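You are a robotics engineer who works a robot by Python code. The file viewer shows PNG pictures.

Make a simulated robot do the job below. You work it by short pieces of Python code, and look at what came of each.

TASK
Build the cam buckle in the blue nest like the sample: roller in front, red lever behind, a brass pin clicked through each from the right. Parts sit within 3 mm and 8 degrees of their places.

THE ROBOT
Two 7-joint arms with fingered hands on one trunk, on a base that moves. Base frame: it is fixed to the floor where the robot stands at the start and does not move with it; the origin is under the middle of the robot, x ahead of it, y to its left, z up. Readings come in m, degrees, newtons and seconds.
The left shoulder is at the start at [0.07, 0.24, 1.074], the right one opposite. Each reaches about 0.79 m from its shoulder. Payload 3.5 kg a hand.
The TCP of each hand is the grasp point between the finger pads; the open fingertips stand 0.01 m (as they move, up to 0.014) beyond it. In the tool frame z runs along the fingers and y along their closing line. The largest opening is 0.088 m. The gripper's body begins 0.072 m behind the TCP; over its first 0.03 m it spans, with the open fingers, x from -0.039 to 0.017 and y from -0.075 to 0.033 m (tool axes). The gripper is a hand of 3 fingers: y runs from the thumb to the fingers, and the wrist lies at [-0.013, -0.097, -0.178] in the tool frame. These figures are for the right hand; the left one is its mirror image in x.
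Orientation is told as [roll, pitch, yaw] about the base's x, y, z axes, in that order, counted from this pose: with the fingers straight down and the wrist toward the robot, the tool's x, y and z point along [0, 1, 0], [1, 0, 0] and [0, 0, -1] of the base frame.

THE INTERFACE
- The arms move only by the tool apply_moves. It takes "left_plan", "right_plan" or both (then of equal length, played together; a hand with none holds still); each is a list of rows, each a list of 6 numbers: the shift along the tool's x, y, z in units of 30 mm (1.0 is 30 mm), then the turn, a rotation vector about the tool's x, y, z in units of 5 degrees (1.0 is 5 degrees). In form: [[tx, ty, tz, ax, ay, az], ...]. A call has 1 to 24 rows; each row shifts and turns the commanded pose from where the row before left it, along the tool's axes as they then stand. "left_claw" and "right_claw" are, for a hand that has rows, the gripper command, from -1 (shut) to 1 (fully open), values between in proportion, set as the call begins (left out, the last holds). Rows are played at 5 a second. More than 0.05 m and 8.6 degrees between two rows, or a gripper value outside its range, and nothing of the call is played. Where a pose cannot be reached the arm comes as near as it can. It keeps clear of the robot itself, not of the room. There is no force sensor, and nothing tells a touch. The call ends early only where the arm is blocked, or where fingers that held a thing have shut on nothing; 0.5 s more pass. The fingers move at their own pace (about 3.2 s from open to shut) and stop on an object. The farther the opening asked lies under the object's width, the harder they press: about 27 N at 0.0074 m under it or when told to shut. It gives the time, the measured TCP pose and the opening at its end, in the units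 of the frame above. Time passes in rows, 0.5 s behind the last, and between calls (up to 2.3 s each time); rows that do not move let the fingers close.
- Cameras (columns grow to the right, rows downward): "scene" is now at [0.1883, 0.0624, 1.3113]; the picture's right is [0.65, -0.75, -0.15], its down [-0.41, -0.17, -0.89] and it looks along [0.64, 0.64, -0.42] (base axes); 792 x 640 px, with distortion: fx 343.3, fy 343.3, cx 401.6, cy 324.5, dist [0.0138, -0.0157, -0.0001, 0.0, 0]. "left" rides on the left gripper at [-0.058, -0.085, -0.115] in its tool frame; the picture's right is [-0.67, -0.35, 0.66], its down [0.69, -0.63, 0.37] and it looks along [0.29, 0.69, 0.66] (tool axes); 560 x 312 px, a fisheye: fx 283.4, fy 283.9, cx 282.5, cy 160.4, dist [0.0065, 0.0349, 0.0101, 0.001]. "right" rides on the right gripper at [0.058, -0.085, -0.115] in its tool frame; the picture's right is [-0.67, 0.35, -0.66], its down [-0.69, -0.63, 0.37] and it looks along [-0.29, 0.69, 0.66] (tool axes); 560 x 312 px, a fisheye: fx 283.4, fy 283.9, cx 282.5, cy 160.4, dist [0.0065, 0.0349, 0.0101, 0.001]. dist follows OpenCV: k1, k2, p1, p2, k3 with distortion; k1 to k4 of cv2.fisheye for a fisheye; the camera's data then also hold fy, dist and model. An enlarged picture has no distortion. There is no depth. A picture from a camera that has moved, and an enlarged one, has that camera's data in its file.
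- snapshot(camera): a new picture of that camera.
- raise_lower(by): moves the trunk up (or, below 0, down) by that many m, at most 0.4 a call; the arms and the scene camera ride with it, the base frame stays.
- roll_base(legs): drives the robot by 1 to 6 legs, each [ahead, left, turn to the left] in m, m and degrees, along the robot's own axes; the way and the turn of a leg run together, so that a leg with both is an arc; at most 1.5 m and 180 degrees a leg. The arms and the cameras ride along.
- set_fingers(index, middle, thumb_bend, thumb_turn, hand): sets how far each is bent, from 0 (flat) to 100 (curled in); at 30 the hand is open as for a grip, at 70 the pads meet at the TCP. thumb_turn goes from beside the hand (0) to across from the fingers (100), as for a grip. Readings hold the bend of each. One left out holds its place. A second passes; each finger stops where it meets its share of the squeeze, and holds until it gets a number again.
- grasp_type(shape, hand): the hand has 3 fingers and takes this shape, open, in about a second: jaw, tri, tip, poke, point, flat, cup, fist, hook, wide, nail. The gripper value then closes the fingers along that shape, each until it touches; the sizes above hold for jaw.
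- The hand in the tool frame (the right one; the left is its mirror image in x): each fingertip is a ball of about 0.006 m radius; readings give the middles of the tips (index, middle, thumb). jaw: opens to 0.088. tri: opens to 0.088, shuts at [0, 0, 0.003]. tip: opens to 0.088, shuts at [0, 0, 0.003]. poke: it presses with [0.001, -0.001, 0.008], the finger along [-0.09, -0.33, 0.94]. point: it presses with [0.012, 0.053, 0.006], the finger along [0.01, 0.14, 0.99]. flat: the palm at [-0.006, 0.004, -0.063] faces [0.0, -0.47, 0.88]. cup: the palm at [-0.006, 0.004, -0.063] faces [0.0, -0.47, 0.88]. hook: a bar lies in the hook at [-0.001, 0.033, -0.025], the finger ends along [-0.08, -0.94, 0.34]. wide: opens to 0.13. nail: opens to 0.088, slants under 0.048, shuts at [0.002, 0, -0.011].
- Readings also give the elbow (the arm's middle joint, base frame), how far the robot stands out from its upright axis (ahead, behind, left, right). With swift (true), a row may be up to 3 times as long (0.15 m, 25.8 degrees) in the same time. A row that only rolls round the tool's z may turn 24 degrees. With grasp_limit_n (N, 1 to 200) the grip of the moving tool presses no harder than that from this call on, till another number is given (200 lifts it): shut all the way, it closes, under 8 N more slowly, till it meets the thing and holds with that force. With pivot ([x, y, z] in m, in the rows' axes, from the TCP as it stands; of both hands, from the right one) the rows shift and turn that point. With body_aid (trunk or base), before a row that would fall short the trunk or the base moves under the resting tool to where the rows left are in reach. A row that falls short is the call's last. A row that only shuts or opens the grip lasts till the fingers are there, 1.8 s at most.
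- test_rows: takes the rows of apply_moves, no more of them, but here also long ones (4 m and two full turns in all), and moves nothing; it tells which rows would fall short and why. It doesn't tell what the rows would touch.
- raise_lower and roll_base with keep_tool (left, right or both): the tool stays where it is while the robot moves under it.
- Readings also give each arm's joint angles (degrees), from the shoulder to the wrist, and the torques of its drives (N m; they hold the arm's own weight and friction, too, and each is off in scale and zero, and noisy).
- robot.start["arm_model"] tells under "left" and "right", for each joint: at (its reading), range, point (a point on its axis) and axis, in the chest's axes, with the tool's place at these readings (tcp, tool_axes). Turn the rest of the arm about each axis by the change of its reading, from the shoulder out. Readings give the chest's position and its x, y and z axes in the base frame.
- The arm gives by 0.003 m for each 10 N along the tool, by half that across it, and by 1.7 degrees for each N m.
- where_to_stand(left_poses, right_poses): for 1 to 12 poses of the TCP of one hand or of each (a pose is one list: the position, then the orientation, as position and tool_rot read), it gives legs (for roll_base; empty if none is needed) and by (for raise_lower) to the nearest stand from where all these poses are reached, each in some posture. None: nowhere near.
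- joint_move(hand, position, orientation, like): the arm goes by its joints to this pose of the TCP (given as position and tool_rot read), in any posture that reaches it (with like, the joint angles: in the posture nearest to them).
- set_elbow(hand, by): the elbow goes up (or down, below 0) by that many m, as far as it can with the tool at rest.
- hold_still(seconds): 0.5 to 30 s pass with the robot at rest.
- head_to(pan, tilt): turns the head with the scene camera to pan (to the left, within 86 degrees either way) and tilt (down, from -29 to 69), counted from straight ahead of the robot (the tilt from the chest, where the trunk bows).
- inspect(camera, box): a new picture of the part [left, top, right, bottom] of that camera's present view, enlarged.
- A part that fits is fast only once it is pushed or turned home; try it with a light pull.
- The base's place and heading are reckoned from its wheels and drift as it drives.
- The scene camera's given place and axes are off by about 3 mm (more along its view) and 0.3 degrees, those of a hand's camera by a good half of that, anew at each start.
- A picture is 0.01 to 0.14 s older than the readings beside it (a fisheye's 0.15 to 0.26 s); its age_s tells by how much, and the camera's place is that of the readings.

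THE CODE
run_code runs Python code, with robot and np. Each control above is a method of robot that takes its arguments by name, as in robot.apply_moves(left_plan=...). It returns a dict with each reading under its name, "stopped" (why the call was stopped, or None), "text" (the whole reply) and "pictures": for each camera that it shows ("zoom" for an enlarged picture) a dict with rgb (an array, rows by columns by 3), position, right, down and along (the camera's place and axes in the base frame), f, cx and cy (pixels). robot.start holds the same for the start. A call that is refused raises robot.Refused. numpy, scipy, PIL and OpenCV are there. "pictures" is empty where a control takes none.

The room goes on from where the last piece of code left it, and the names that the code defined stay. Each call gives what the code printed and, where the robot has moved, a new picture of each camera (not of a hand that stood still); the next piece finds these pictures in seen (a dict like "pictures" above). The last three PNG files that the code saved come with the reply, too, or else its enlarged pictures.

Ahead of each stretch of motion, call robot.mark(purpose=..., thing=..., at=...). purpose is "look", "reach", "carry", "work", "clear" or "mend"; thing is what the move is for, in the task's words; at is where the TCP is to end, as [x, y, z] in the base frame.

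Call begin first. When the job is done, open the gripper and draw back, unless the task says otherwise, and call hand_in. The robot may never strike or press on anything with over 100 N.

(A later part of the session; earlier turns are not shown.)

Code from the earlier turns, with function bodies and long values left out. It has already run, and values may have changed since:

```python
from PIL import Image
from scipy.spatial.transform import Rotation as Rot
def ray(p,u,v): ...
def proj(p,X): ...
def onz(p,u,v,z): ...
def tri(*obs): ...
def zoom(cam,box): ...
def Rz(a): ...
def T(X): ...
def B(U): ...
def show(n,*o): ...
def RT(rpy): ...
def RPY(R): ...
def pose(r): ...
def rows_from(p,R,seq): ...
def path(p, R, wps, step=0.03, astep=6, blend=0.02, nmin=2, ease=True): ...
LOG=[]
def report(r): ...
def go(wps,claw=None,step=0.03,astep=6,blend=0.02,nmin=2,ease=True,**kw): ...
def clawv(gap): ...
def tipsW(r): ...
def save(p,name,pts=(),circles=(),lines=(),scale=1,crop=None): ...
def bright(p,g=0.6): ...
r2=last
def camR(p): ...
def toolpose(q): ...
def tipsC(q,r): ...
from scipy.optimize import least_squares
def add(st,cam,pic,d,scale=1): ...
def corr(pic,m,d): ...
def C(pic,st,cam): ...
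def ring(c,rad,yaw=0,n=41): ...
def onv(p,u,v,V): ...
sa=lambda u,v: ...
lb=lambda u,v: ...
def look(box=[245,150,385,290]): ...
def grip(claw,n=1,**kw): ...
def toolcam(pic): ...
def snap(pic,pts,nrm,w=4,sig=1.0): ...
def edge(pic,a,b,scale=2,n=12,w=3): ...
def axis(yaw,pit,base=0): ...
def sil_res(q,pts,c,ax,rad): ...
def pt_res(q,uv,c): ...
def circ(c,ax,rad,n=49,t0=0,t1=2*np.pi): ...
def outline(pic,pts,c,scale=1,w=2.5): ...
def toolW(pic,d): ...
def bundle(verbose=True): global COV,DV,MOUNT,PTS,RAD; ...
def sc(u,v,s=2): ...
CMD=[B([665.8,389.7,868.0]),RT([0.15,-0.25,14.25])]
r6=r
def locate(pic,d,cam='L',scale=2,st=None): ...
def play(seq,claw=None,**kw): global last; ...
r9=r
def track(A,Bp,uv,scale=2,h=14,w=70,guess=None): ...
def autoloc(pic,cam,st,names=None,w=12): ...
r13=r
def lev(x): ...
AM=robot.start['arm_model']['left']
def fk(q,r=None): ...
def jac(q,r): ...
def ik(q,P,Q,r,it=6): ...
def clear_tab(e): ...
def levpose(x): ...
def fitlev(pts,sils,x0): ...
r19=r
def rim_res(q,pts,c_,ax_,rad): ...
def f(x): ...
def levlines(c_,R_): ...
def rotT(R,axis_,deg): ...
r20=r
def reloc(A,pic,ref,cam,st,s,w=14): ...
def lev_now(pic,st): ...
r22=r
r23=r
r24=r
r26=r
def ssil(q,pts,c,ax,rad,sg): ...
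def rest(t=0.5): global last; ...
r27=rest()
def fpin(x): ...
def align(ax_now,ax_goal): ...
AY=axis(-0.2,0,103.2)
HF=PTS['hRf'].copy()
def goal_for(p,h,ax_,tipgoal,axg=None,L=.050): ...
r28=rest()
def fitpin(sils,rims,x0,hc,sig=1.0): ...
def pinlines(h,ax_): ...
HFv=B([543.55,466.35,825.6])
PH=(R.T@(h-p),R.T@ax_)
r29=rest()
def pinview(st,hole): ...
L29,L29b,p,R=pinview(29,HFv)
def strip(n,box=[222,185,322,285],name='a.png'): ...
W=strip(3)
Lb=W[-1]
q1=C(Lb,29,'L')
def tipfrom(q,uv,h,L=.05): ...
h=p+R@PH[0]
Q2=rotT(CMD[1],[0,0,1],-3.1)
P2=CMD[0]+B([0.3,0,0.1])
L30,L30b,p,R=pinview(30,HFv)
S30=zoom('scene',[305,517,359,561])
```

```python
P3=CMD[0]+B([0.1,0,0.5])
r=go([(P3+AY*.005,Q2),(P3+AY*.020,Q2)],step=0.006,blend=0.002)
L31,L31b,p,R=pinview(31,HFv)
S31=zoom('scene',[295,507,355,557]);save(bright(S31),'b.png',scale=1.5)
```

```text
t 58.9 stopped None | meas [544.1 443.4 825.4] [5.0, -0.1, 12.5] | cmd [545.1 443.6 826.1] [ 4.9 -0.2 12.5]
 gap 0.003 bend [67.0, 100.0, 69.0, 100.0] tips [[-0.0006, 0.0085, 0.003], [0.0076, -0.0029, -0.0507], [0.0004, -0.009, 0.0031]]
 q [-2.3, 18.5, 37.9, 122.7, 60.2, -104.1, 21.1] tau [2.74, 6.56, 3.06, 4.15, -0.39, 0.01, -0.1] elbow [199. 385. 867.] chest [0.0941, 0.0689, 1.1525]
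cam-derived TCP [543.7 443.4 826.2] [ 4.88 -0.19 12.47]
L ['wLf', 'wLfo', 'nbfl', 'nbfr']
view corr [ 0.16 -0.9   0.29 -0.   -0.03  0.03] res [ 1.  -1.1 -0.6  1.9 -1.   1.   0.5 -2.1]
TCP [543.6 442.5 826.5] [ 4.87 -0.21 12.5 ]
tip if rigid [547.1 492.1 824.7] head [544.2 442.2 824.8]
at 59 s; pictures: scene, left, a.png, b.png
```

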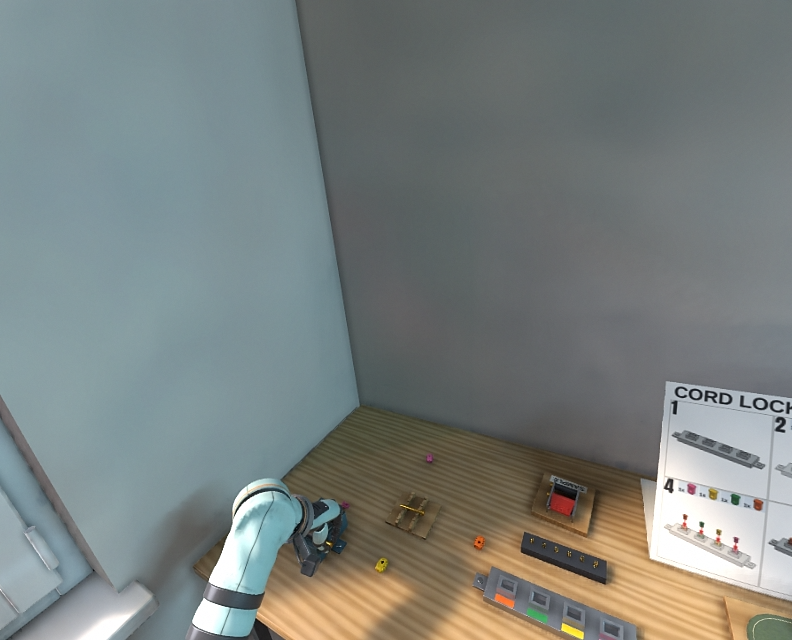

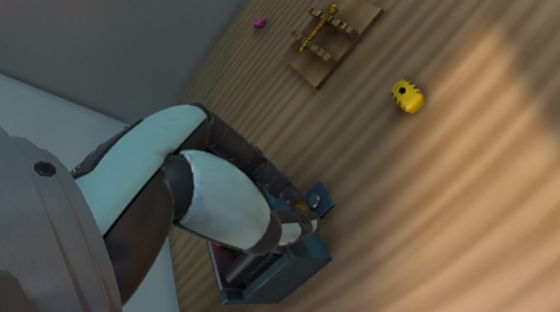

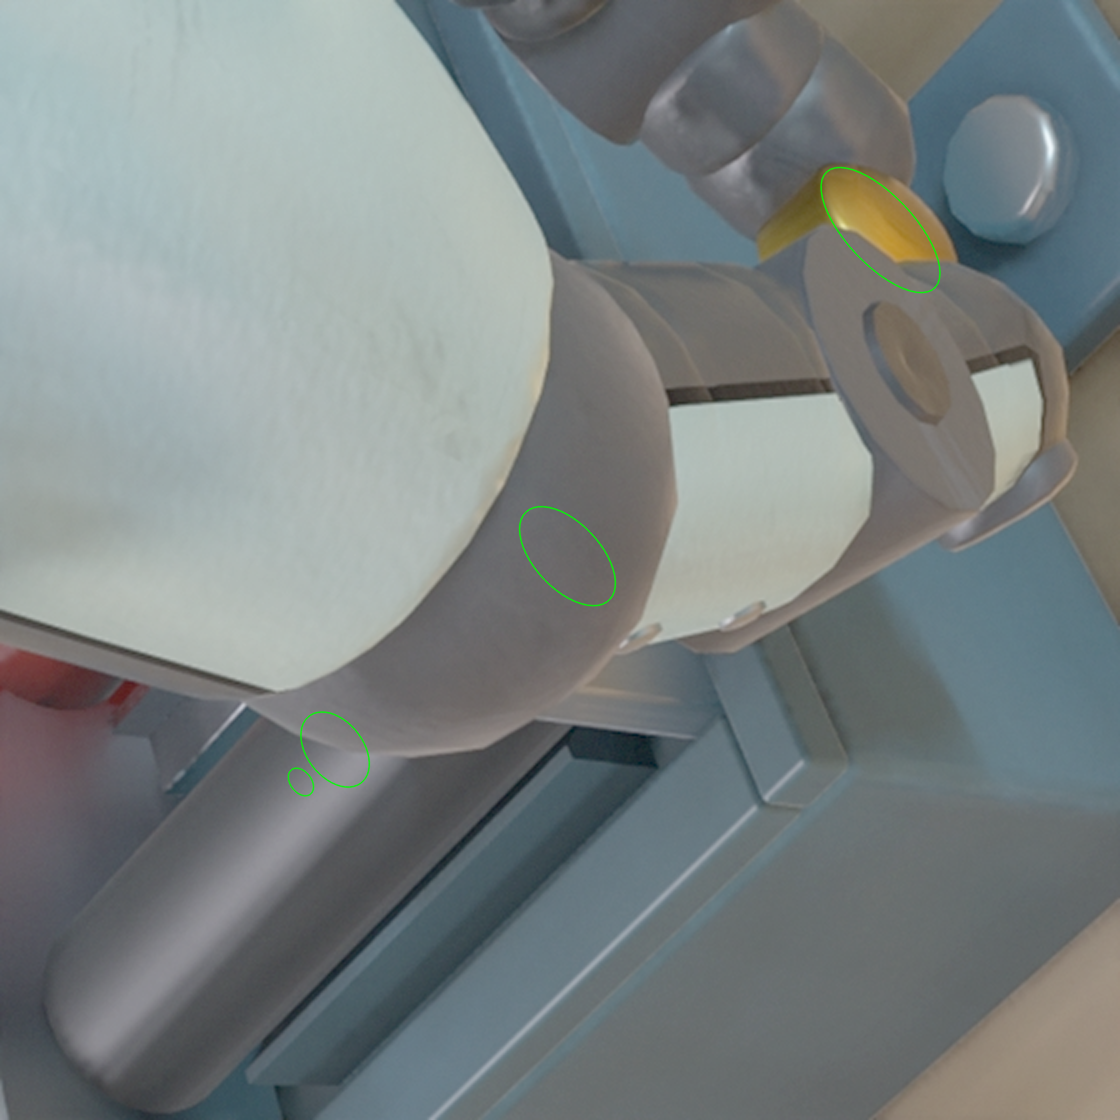

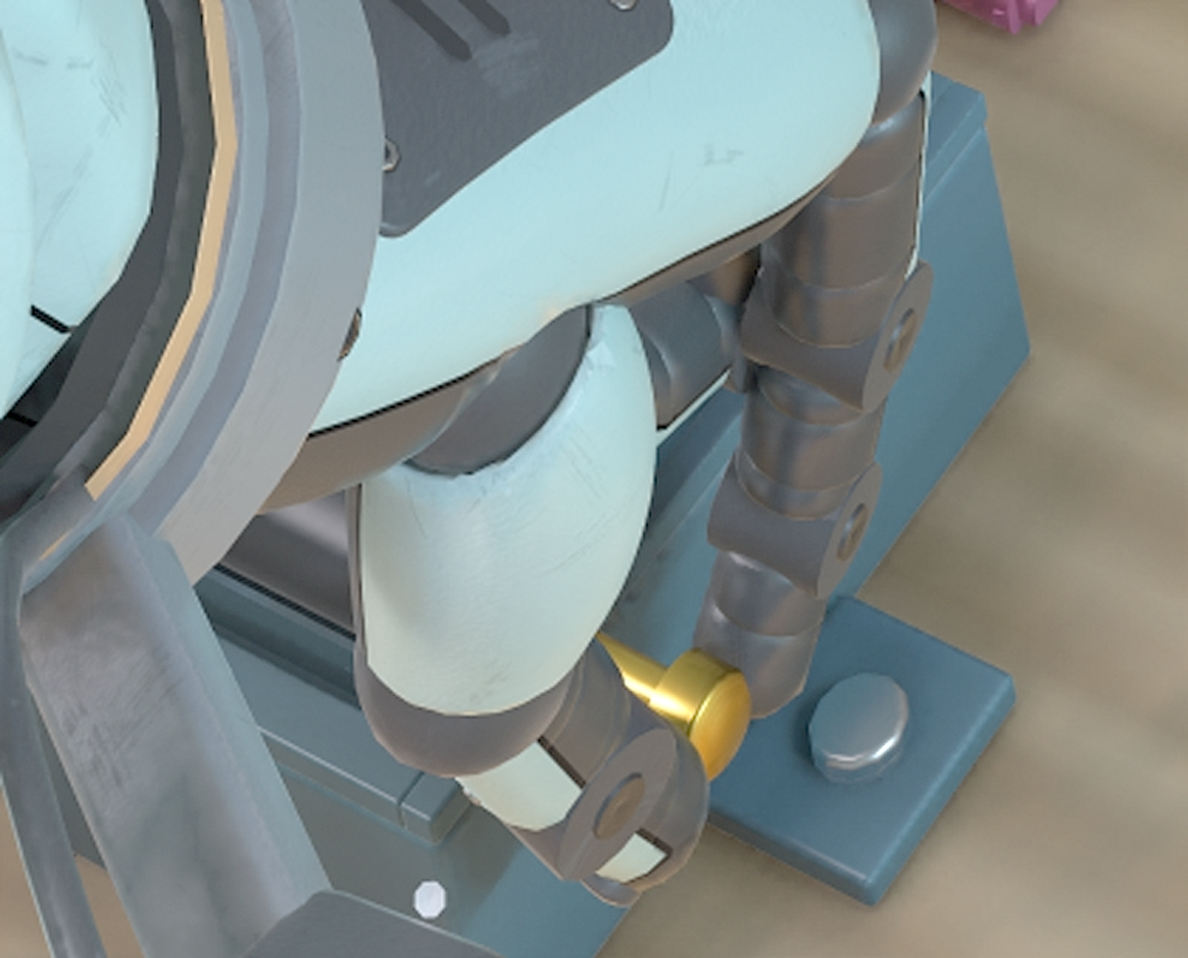

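```python
def jointaxes(q,r):
    Rc=np.array(r['chest axes']).T;pc=np.array(r['chest position']);R=np.eye(3);t=np.zeros(3);A=[];P=[];F=[]
    for i in range(7):
        p0=np.array(AM['point'][i]);a=np.array(AM['axis'][i]);a/=np.linalg.norm(a)
        P.append(pc+Rc@(R@p0+t));A.append(Rc@R@a)
        Ri=Rot.from_rotvec(a*np.radians(q[i]-AM['at'][i])).as_matrix();t=t+R@(p0-Ri@p0);R=R@Ri;F.append(Rc@R)
    return np.array(A),np.array(P),F
def greg(r):
    A,P,F=jointaxes(r['left_joint angles'],r);tcp=fk(r['left_joint angles'],r)[0];up=np.array([0,0,9.81])
    M=[(P[3],3),(P[5],5),(P[6],7),(tcp,7)]
    Y=np.array([[A[j]@np.cross(x-P[j],up) if j<k else 0 for x,k in M] for j in range(7)])
    return np.c_[Y,np.eye(7)]
FREE=[r23,r24,r26,r27,r28,r29,r19,r20,r22,r13,r9,r2,r6]+[LOG[-3][0],LOG[-4][0]]
Y=np.vstack([greg(r) for r in FREE]);b=np.concatenate([r['left_joint torques'] for r in FREE]);wt=np.tile([1,1,1.5,1.5,8,8,8],len(FREE))
GP=np.linalg.lstsq(Y*wt[:,None],b*wt,rcond=None)[0];sd=(Y@GP-b).reshape(-1,7).std(0);print(GP,sd)
def force(r):
    A,P,F=jointaxes(r['left_joint angles'],r);tcp=fk(r['left_joint angles'],r)[0]
    J=np.array([np.cross(A[j],tcp-P[j]) for j in range(7)]);e=np.array(r['left_joint torques'])-greg(r)@GP
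    return np.round(T(np.linalg.lstsq(J/sd[:,None],e/sd,rcond=None)[0])/1000,1)
for l in LOG[-12:]: print(l[0]['time_s'],force(l[0]))
locate(S31,dict(bolt=(858,720),tfr=(872,888),trr=(1013,683),nrr=(983,92),nbrr=(1030,352)),'S',1.5,31)
q1=C(L31b,31,'L');q2=C(S31,31,'S')
rims=[(q1,0,5,outline(L31b,[(757,254),(758,238)],(810,275),2,w=1.5)),
(q1,-5.2,4.1,outline(L31b,[(912,192),(935,218),(952,248)],(880,235),2,w=1.5)),
(q2,0,5,outline(S31,[(672,663),(682,653),(693,648)],(690,700),1.5,w=1.5)),
(q2,-5.2,4.1,outline(S31,[(750,710),(744,738),(728,764)],(718,720),1.5,w=1.5))]
sils=[(q2,edge(S31,(608,635),(660,664),1.5,n=6,w=2),2.45,-1)]
h,ax_=fitpin(sils,rims,[544,442,825,0,0],p+R@PH[0],1.5)
save(bright(q2),'b.png',scale=1.5,lines=pinlines(B([543.2,T(h)[1],825.7]),AY))
```

```text
[ 2.1418  0.3492  1.7231 -0.2545  0.3748 -0.5266 -0.0669 -0.0357  0.1617  0.138  -0.0117] [0.3775 0.3341 0.1078 0.1503 0.0312 0.0448 0.0257]
39.0 [ 0.5  0.4 -0.3]
39.8 [ 0.9 -0.7 -2.6]
41.1 [-0.2 -0.3  0.4]
42.1 [0.  0.1 0. ]
46.7 [-0.5 -0.2 -0.3]
47.7 [0.2 0.1 0.1]
48.8 [ 0.5  0.1 -0.4]
49.7 [-0.1 -0.   0.2]
52.7 [ 0.2  0.  -0.1]
54.1 [0.5 0.2 0.1]
57.2 [ 0.5  0.2 -0.2]
58.9 [-1.   2.6  0.3]
view corr [ 0.43  0.56 -0.44  0.01  0.02  0.  ] res [ 0.1  0.6 -0.2 -1.8  0.2 -3.1  0.5  1.6 -0.7  1.8]
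head [543.37 441.29 824.98  -3.11  -5.73] rms 0.4 tip [546.07 490.96 819.99]
at 59 s; pictures: b.png
```

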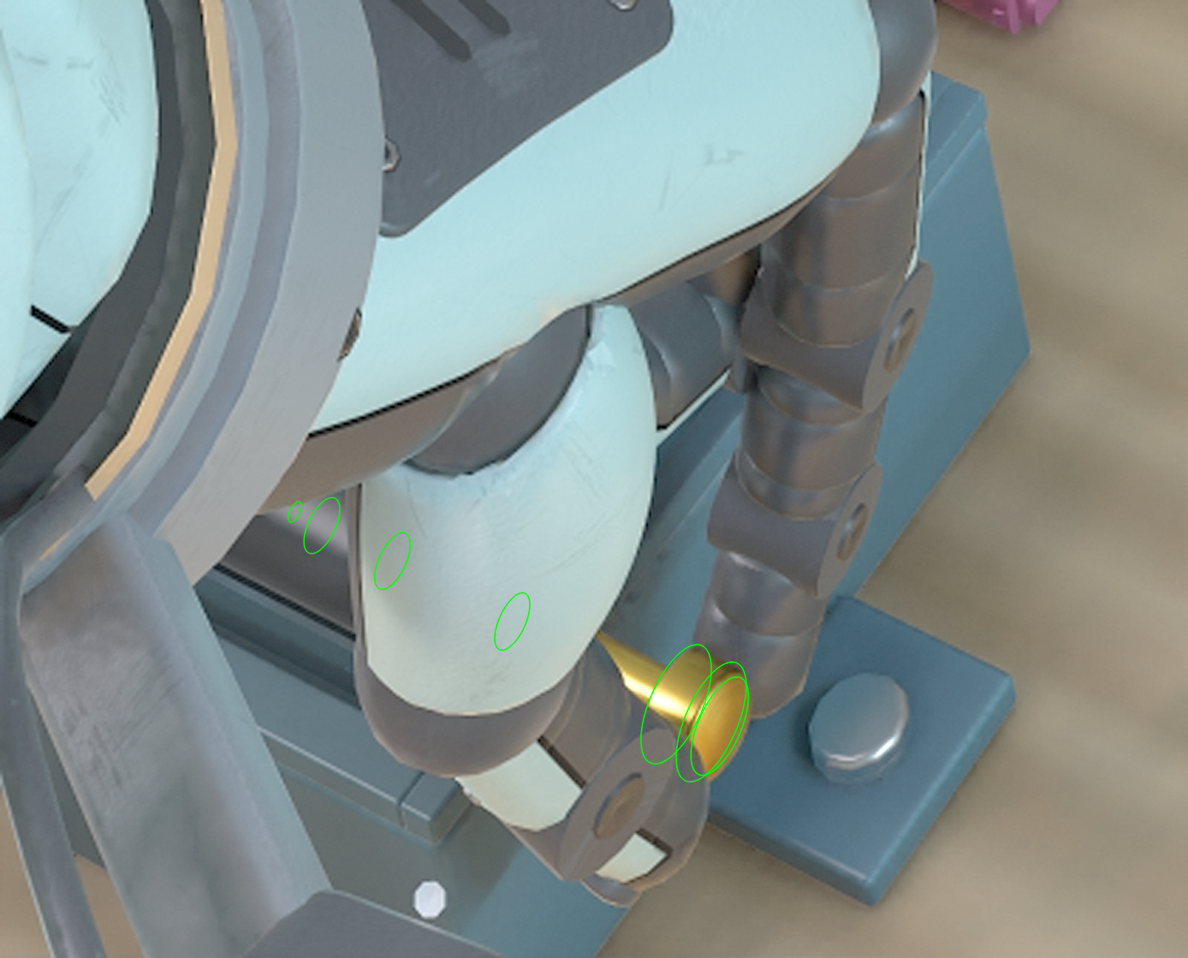

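```python
r=go([(CMD[0]+B([0.25,0,0.4])+AY*.014,Q2)],step=0.005); print(force(r))
L32,L32b,p,R=pinview(32,HFv)
S32=zoom('scene',[295,507,355,557]);save(bright(S32),'b.png',scale=1.5)
```

```text
t 60.3 stopped None | meas [545.6 456.1 826. ] [5.0, -0.2, 12.4] | cmd [545.4 457.6 826.5] [ 4.9 -0.2 12.5]
 gap 0.0023 bend [70.0, 100.0, 70.0, 100.0] tips [[-0.001, 0.0056, 0.0027], [0.0071, -0.0014, -0.0496], [-0.002, -0.0074, 0.0032]]
 q [-2.4, 20.0, 39.4, 120.8, 61.8, -103.1, 19.7] tau [2.3, 7.85, 4.65, 3.93, -1.15, -0.04, -0.25] elbow [202. 397. 873.] chest [0.0941, 0.0679, 1.1529]
[0.5 6.8 0.8]
cam-derived TCP [545.8 454.8 828.3] [ 5.   -0.23 12.38]
L ['wLf', 'wLfo', 'nbfl', 'nbfr']
view corr [-1.21 -0.53 -0.71 -0.02  0.01  0.1 ] res [ 1.5 -0.6 -0.   2.1 -1.5  1.2  0.1 -2.6]
TCP [544.4 454.7 827.6] [ 4.98 -0.22 12.48]
tip if rigid [547.8 504.3 825.8] head [544.9 454.4 825.8]
at 60 s; pictures: scene, left, a.png, b.png
```

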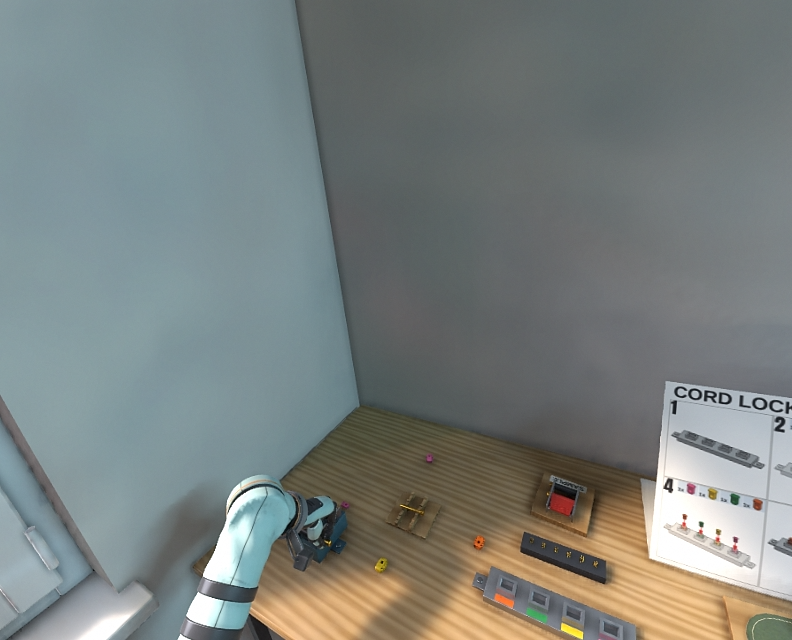

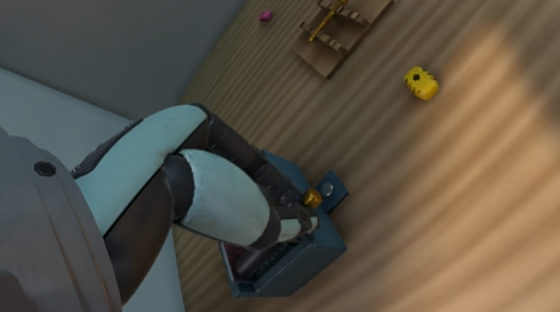

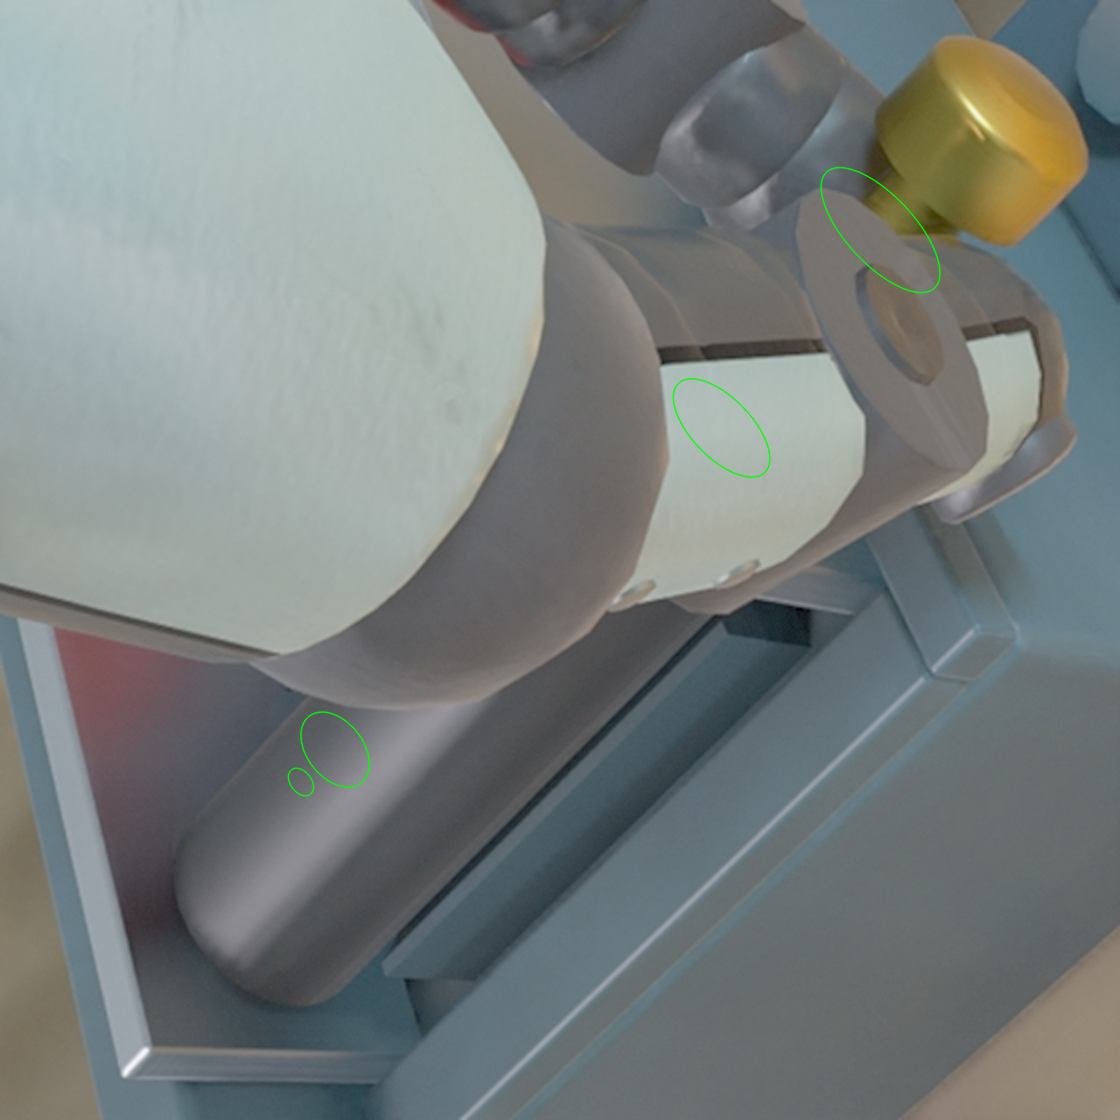

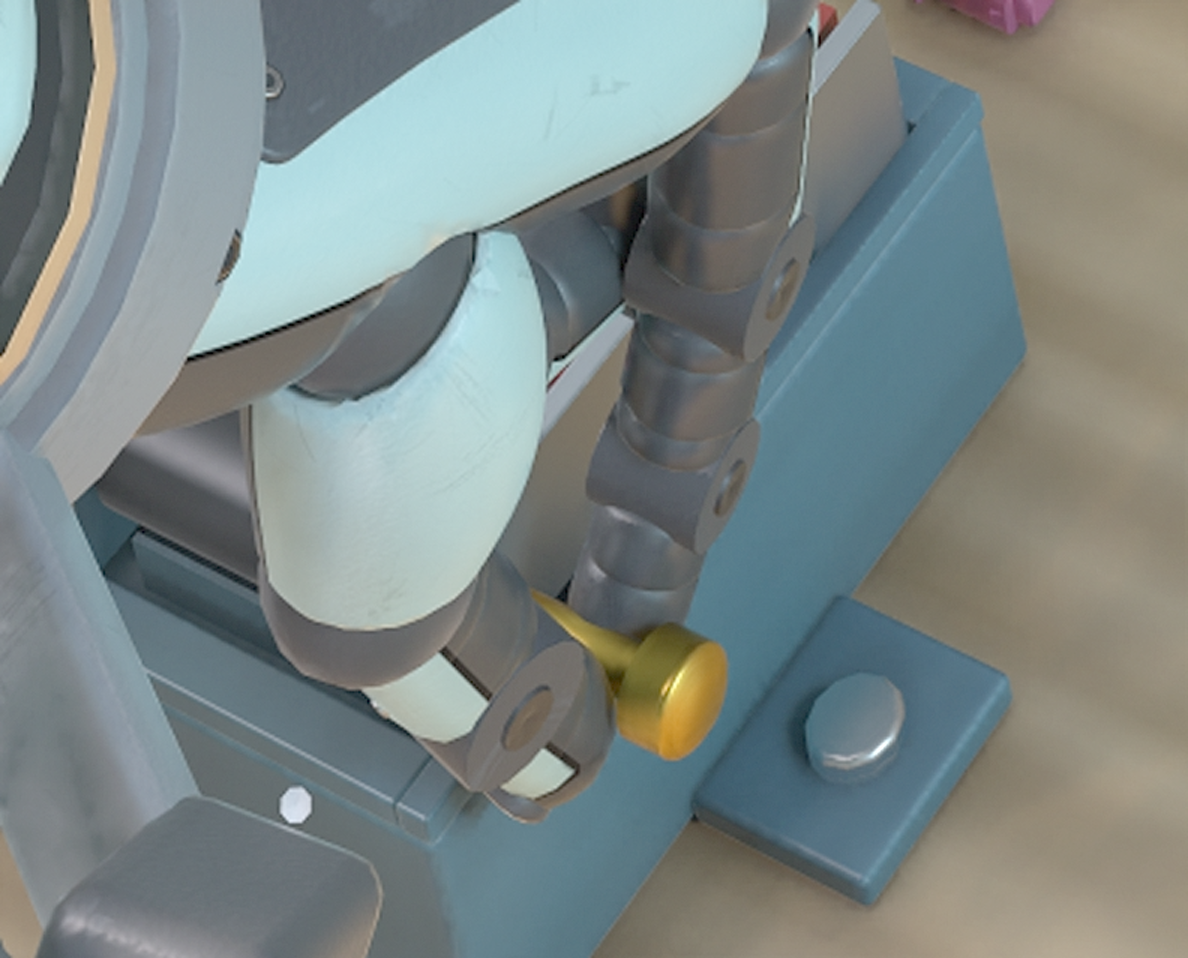

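```python
r=play([(CMD[0]-AY*.002,Q2)]*3,claw=clawv(0.016)); print(force(r))
r=go([(CMD[0]-AY*.024,Q2)],step=0.012); print(force(r)); r33=r
L33,L33b,p,R=pinview(33,HFv)
S33=zoom('scene',[295,507,355,557]);save(bright(S33),'b.png',scale=1.5)
```

```text
t 61.4 stopped None | meas [544.5 457.3 826.1] [5.1, -0.2, 12.5] | cmd [545.4 455.6 826.5] [ 4.9 -0.2 12.5]
 gap 0.0141 bend [63.0, 97.0, 64.0, 100.0] tips [[-0.0003, 0.0127, 0.0023], [0.0071, -0.002, -0.044], [-0.0015, -0.0147, 0.003]]
 q [-2.5, 19.9, 39.3, 121.1, 61.6, -103.3, 19.8] tau [3.21, 5.7, 2.15, 4.53, 0.17, 0.35, -0.02] elbow [199. 395. 873.] chest [0.094, 0.0692, 1.1519]
[-0.3 -0.1  0.2]
t 62.5 stopped None | meas [544.  431.8 826. ] [5.1, -0.2, 12.5] | cmd [545.4 431.6 826.5] [ 4.9 -0.2 12.5]
 gap 0.0153 bend [62.0, 93.0, 64.0, 100.0] tips [[0.0, 0.0137, 0.0033], [0.0064, -0.003, -0.0395], [0.0, -0.0137, 0.0029]]
 q [-2.3, 17.9, 36.3, 124.1, 58.9, -104.6, 22.8] tau [2.84, 5.2, 2.09, 4.31, 0.22, 0.38, -0.03] elbow [198. 381. 871.] chest [0.0941, 0.0691, 1.1519]
[-0.2 -0.2  0.1]
cam-derived TCP [543.9 431.3 827.5] [ 5.06 -0.24 12.53]
L ['wRfi', 'wLf', 'wLfo', 'nbfl', 'nbfr']
view corr [-0.36  0.38  0.03  0.11  0.02  0.11] res [ 2.6 -5.2  0.5  0.3 -0.2  2.3 -1.1  0.7 -1.9 -0.2]
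TCP [543.5 432.2 827.7] [ 5.17 -0.25 12.64]
tip if rigid [546.8 481.8 826.1] head [544.1 431.9 825.9]
at 63 s; pictures: scene, left, a.png, b.png
```

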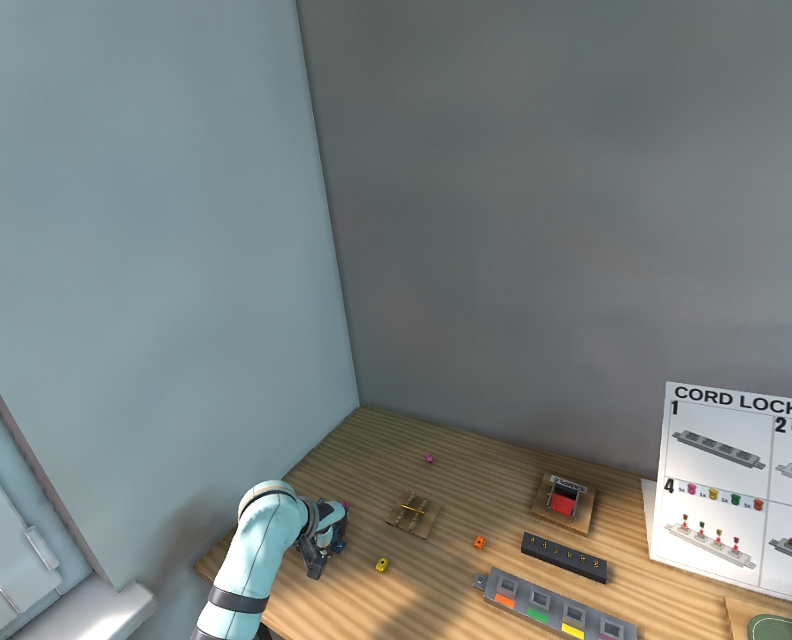

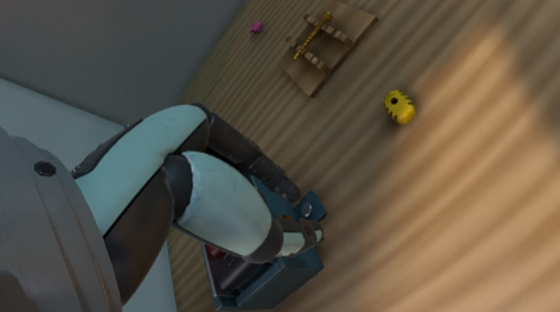

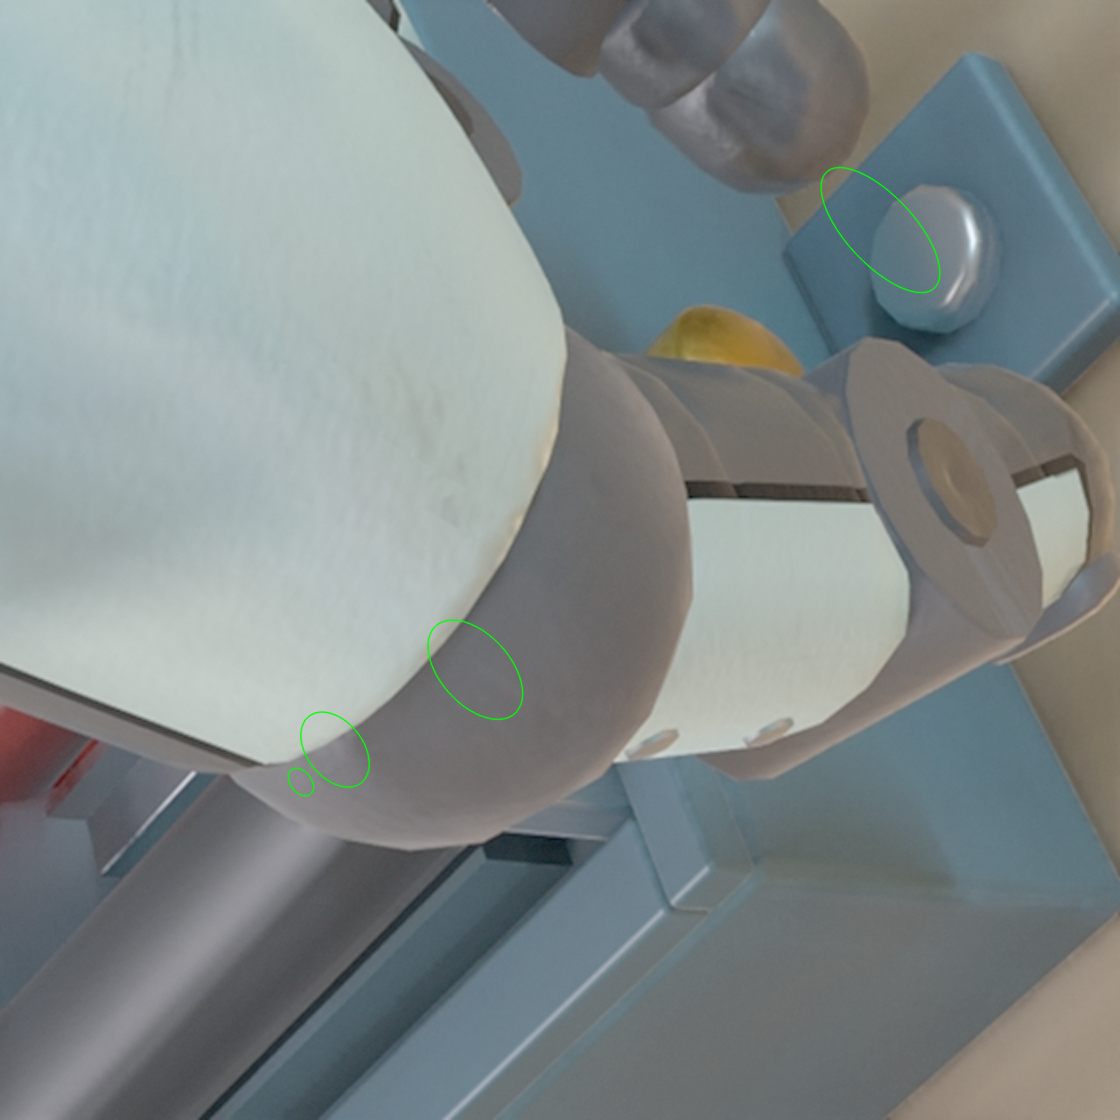

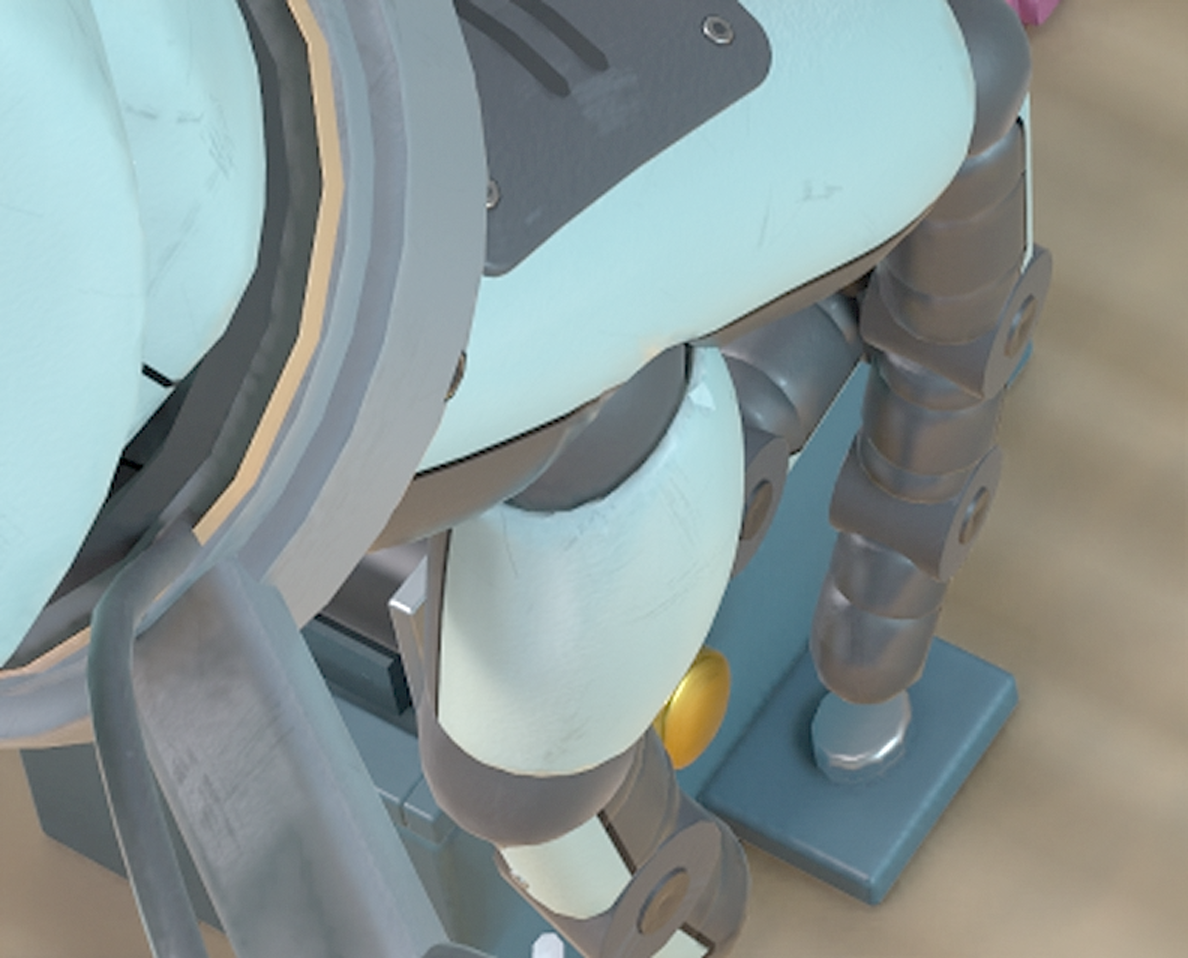

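```python
R31S=dict(bolt=(858,720),tfr=(872,888),trr=(1013,683),nrr=(983,92),nbrr=(1030,352))
reloc(S31,S32,R31S,'S',32,1.5)
locate(S33,dict(tfr=(874,889),trr=(1016,685),wRf=(411,613),wRfi=(390,602),nbfl=(43,834)),'S',1.5,33)
locate(L33b,dict(bolt=(927,247),trr=(972,52),tfr=(1120,288)),st=133)
q1=C(L32b,32,'L');q2=C(S32,32,'S')
rims=[(q1,0,5,outline(L32b,[(877,118),(878,140),(965,231),(1000,246)],(945,170),2,w=1.5)),
(q1,-5.2,4.1,outline(L32b,[(1000,50),(1040,80),(1072,118),(1087,155)],(1010,115),2,w=1.5)),
(q2,0,5,outline(S32,[(650,630),(668,622),(617,715),(624,738)],(660,685),1.5,w=1.5)),
(q2,-5.2,4.1,outline(S32,[(727,675),(722,710),(700,745)],(690,700),1.5,w=1.5))]
sils=[(q2,edge(S32,(545,595),(630,640),1.5,n=6,w=2),2.45,-1)]
h,ax_=fitpin(sils,rims,[544,444,825,0,0],B([544,444,825.5]),3)
save(bright(q1),'a.png',scale=2,lines=pinlines(h,ax_)[:3]+[circ(B([543.3,510.9,825.8]),AY,.0065),circ(B([543.3,490,825.8]),AY,.0065)])
q1=C(L33b,33,'L');q2=C(S33,33,'S')
rims=[(q1,-5.2,4.1,outline(L33b,[(740,313),(770,334),(798,364)],(730,370),2,w=1.5)),(q1,-4.2,5,outline(L33b,[(690,309),(710,305)],(730,370),2,w=1.5)),
(q2,-5.2,4.1,outline(S33,[(724,658),(730,685),(723,720),(702,752)],(692,705),1.5,w=1.5))]
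def fithead(rims,v0,hole):
    def f(x):
        h=B(x);a=hole+AY*.02-h;a/=np.linalg.norm(a)
        return np.concatenate([rim_res(q,e,h+a*(t+2.5)/1e3,a,rad/1e3)/.2 for q,t,rad,e in rims]+[(x-[T(hole)[0],v0,825.5])/3])
    s=least_squares(f,[T(hole)[0],v0,825.5],loss='soft_l1');print('head',np.round(s.x,2),np.std(s.fun));return B(s.x)
h=fithead(rims,443,HF)
save(bright(q2),'b.png',scale=1.5,lines=pinlines(B([543.2,T(h)[1],825.7]),AY)[:3])
save(bright(C(L33,33,'L')),'c.png',scale=2,lines=[circ(B([543.3,510.9,825.8]),AY,.0065),circ(B([543.3,495,825.8]),AY,.0065)])
```

```text
S ['bolt', 'tfr', 'trr', 'nrr', 'nbrr']
view corr [ 0.51  0.58 -0.51 -0.    0.01  0.  ] res [ 1.1  0.5 -0.5 -1.7 -0.1 -3.4  0.4  1.7 -0.8  2.1]
view corr [-0.24 -0.07 -1.14  0.02 -0.16  0.14] res [-0.6 -1.3 -0.4 -2.9  1.   3.5 -0.   3.5  0.1 -0.8]
view corr [-1.78  1.11  0.86  0.06  0.02  0.04] res [-1.2  1.4  0.6 -2.3  0.3  0.5]
TCP [542.3 433.  828.4] [ 5.12 -0.23 12.57]
head [543.29 443.29 827.01  -2.98  -6.21] rms 0.99 tip [545.87 492.93 821.6 ]
head [542.48 441.92 828.52] 1.6305886637122131
at 63 s; pictures: a.png, b.png, c.png
```

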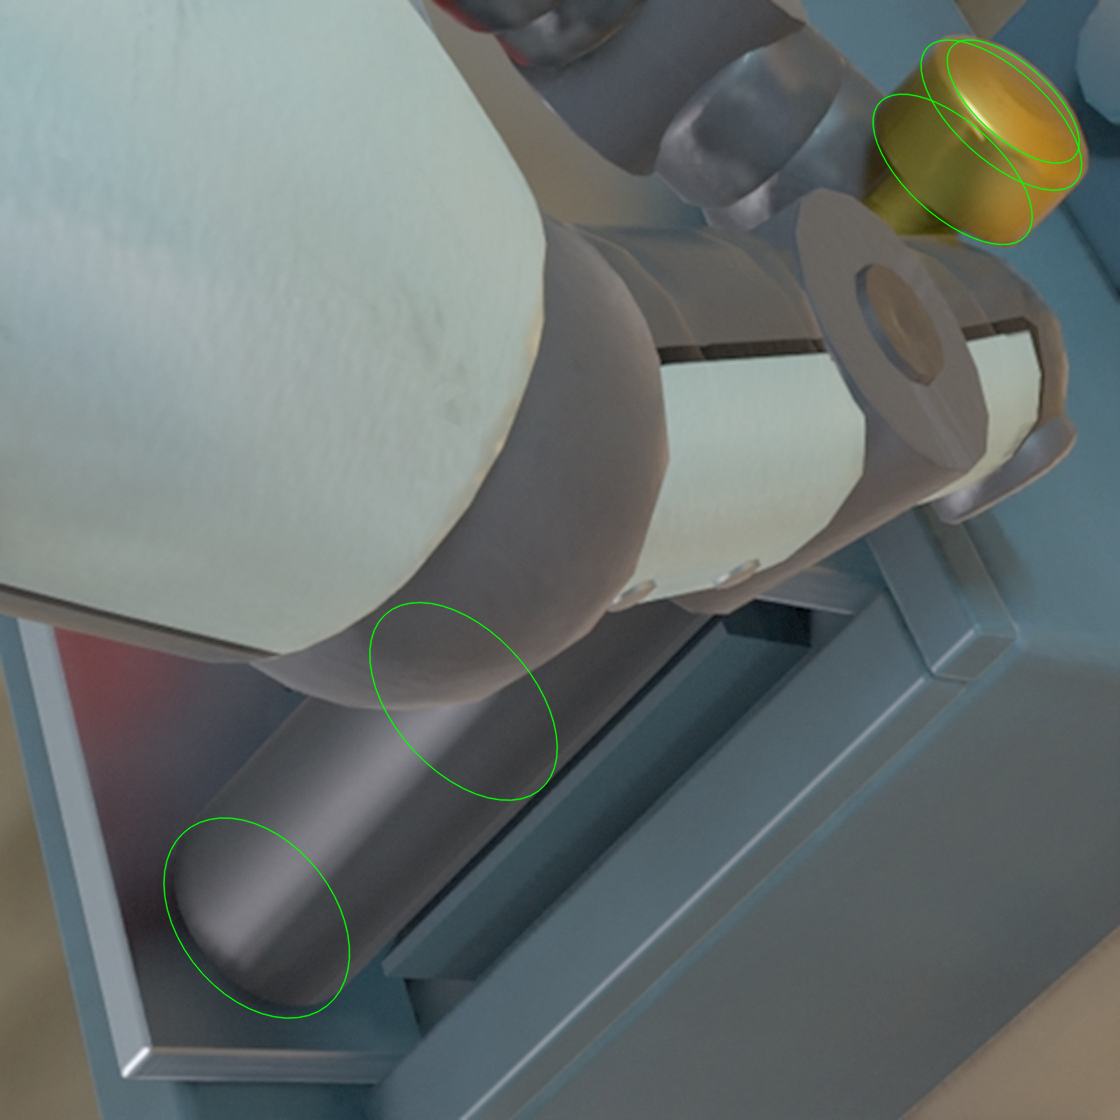

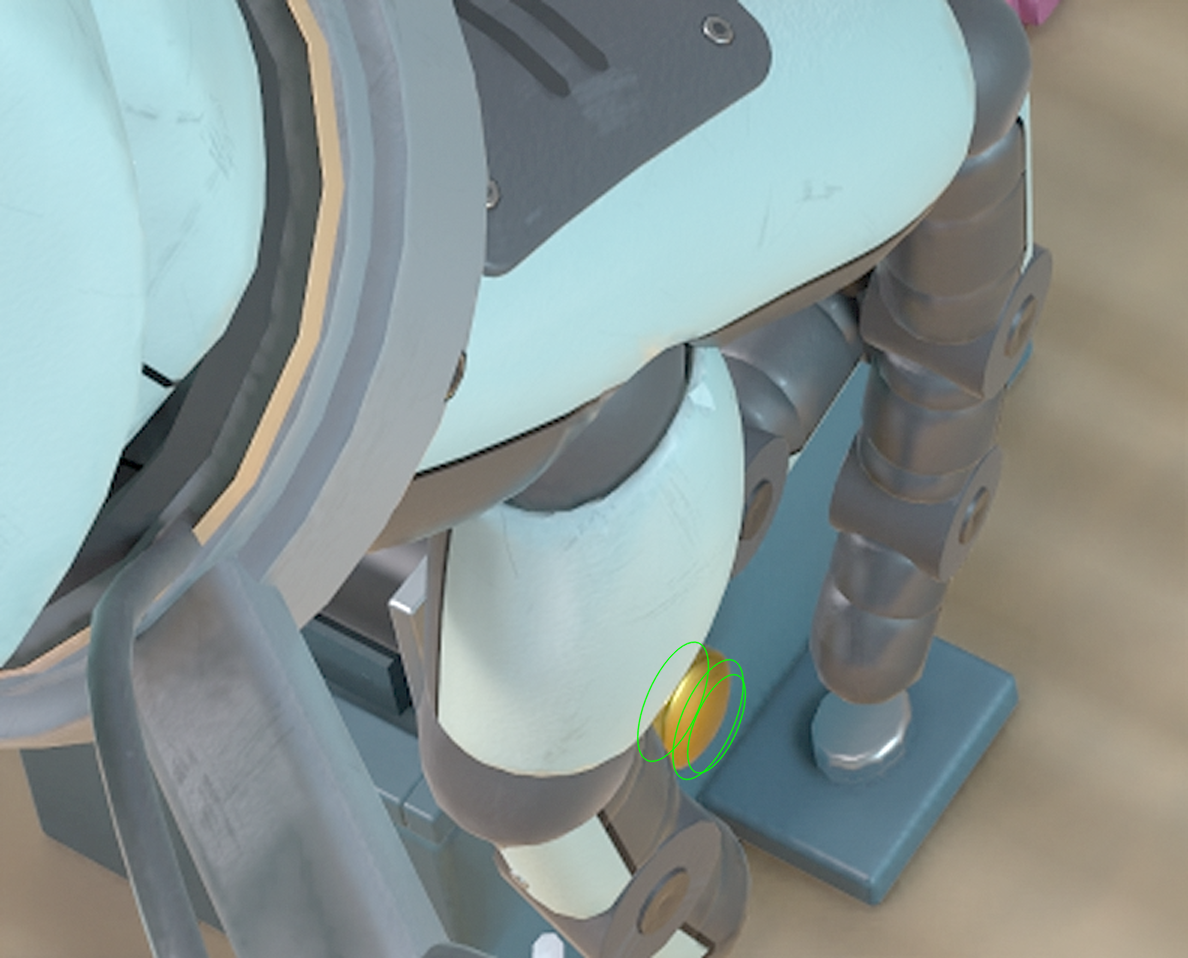

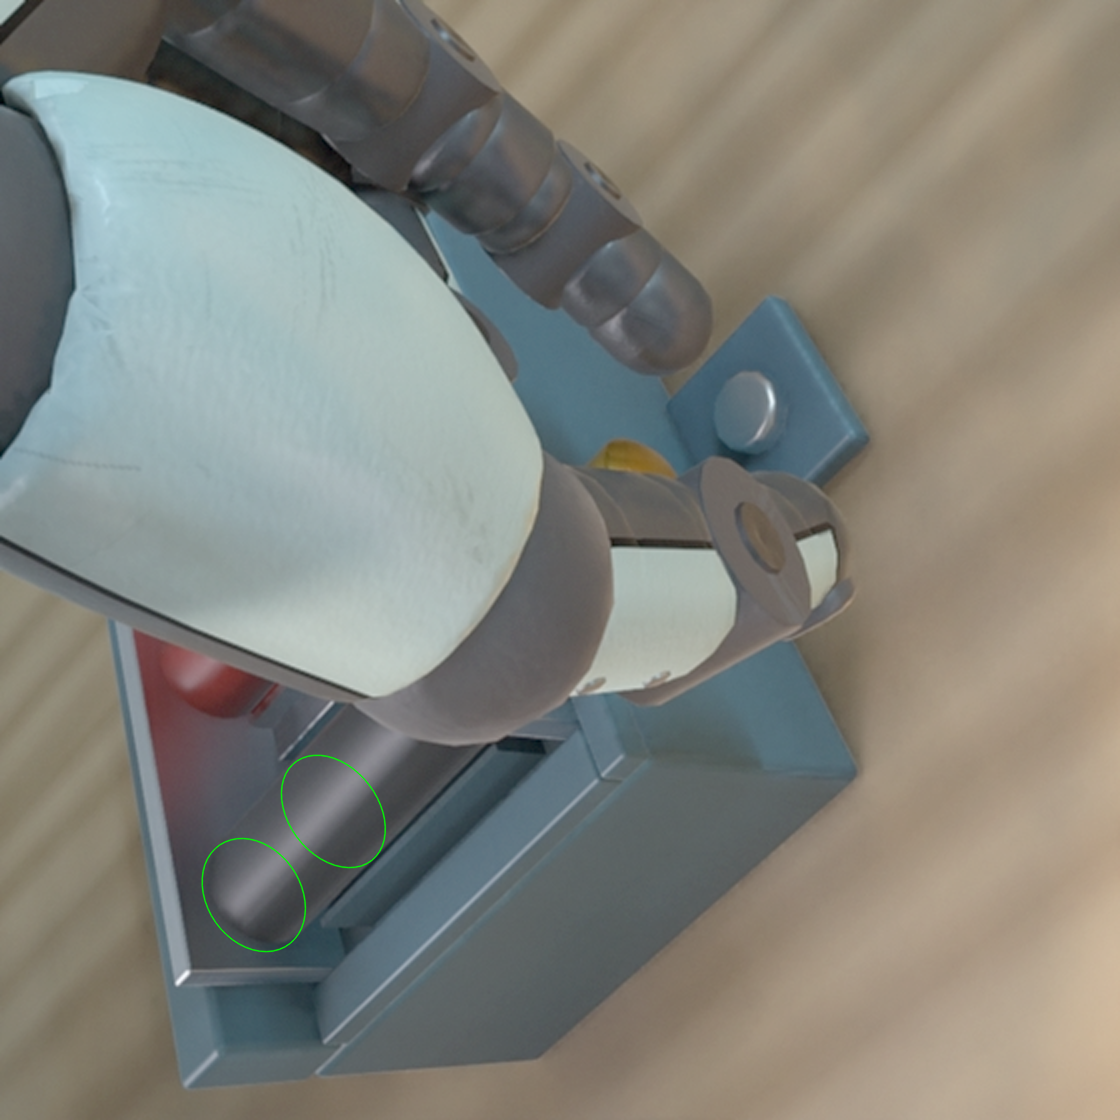

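```python
r=grip(-1,grasp_limit_n=5); print(force(r))
P0=CMD[0]+B([-0.3,0,0.6])
r=go([(P0+AY*.008,Q2)],step=0.003); print(force(r)); r34=r
L34,L34b,p,R=pinview(34,HFv)
S34=zoom('scene',[295,507,355,557]);save(bright(S34),'b.png',scale=1.5)
```

```text
t 63.8 stopped None | meas [544. 432. 826.] [5.1, -0.2, 12.5] | cmd [545.4 431.6 826.5] [ 4.9 -0.2 12.5]
 gap 0.0 bend [69.0, 95.0, 70.0, 100.0] tips [[-0.002, 0.0021, 0.0032], [0.0062, -0.0035, -0.0419], [-0.0009, -0.0064, 0.0028]]
 q [-2.3, 17.9, 36.3, 124.0, 59.0, -104.5, 22.8] tau [3.11, 5.27, 1.85, 4.38, 0.14, 0.36, -0.03] elbow [200. 382. 869.] chest [0.094, 0.0691, 1.1519]
[ 0.2 -0.  -0.4]
t 65.5 stopped None | meas [543.4 438.2 827.2] [5.0, -0.2, 12.5] | cmd [545.1 439.6 827.1] [ 4.9 -0.2 12.5]
 gap 0.0 bend [70.0, 98.0, 70.0, 100.0] tips [[-0.0021, 0.0038, 0.0043], [0.0069, -0.0023, -0.0466], [-0.002, -0.0045, 0.0017]]
 q [-2.0, 18.0, 37.6, 123.4, 59.9, -104.8, 21.7] tau [2.3, 6.29, 3.43, 4.32, -0.73, 0.03, -0.17] elbow [201. 385. 867.] chest [0.0943, 0.0677, 1.1528]
[-0.   4.3  0.5]
cam-derived TCP [543.  439.  828.8] [ 4.98 -0.25 12.52]
L ['wRf', 'wRfi', 'wLf', 'wLfo', 'nbfl', 'nbfr']
view corr [ 0.75 -1.48 -0.67  0.02 -0.04  0.03] res [ 1.6 -2.8  0.2  1.1  0.7 -0.4 -0.3  1.8 -1.9  0.9 -0.6 -1.8]
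TCP [543.5 437.4 828.2] [ 4.99 -0.29 12.55]
tip if rigid [546.9 487.1 826.4] head [544.1 437.2 826.5]
at 66 s; pictures: scene, left, a.png, b.png
```

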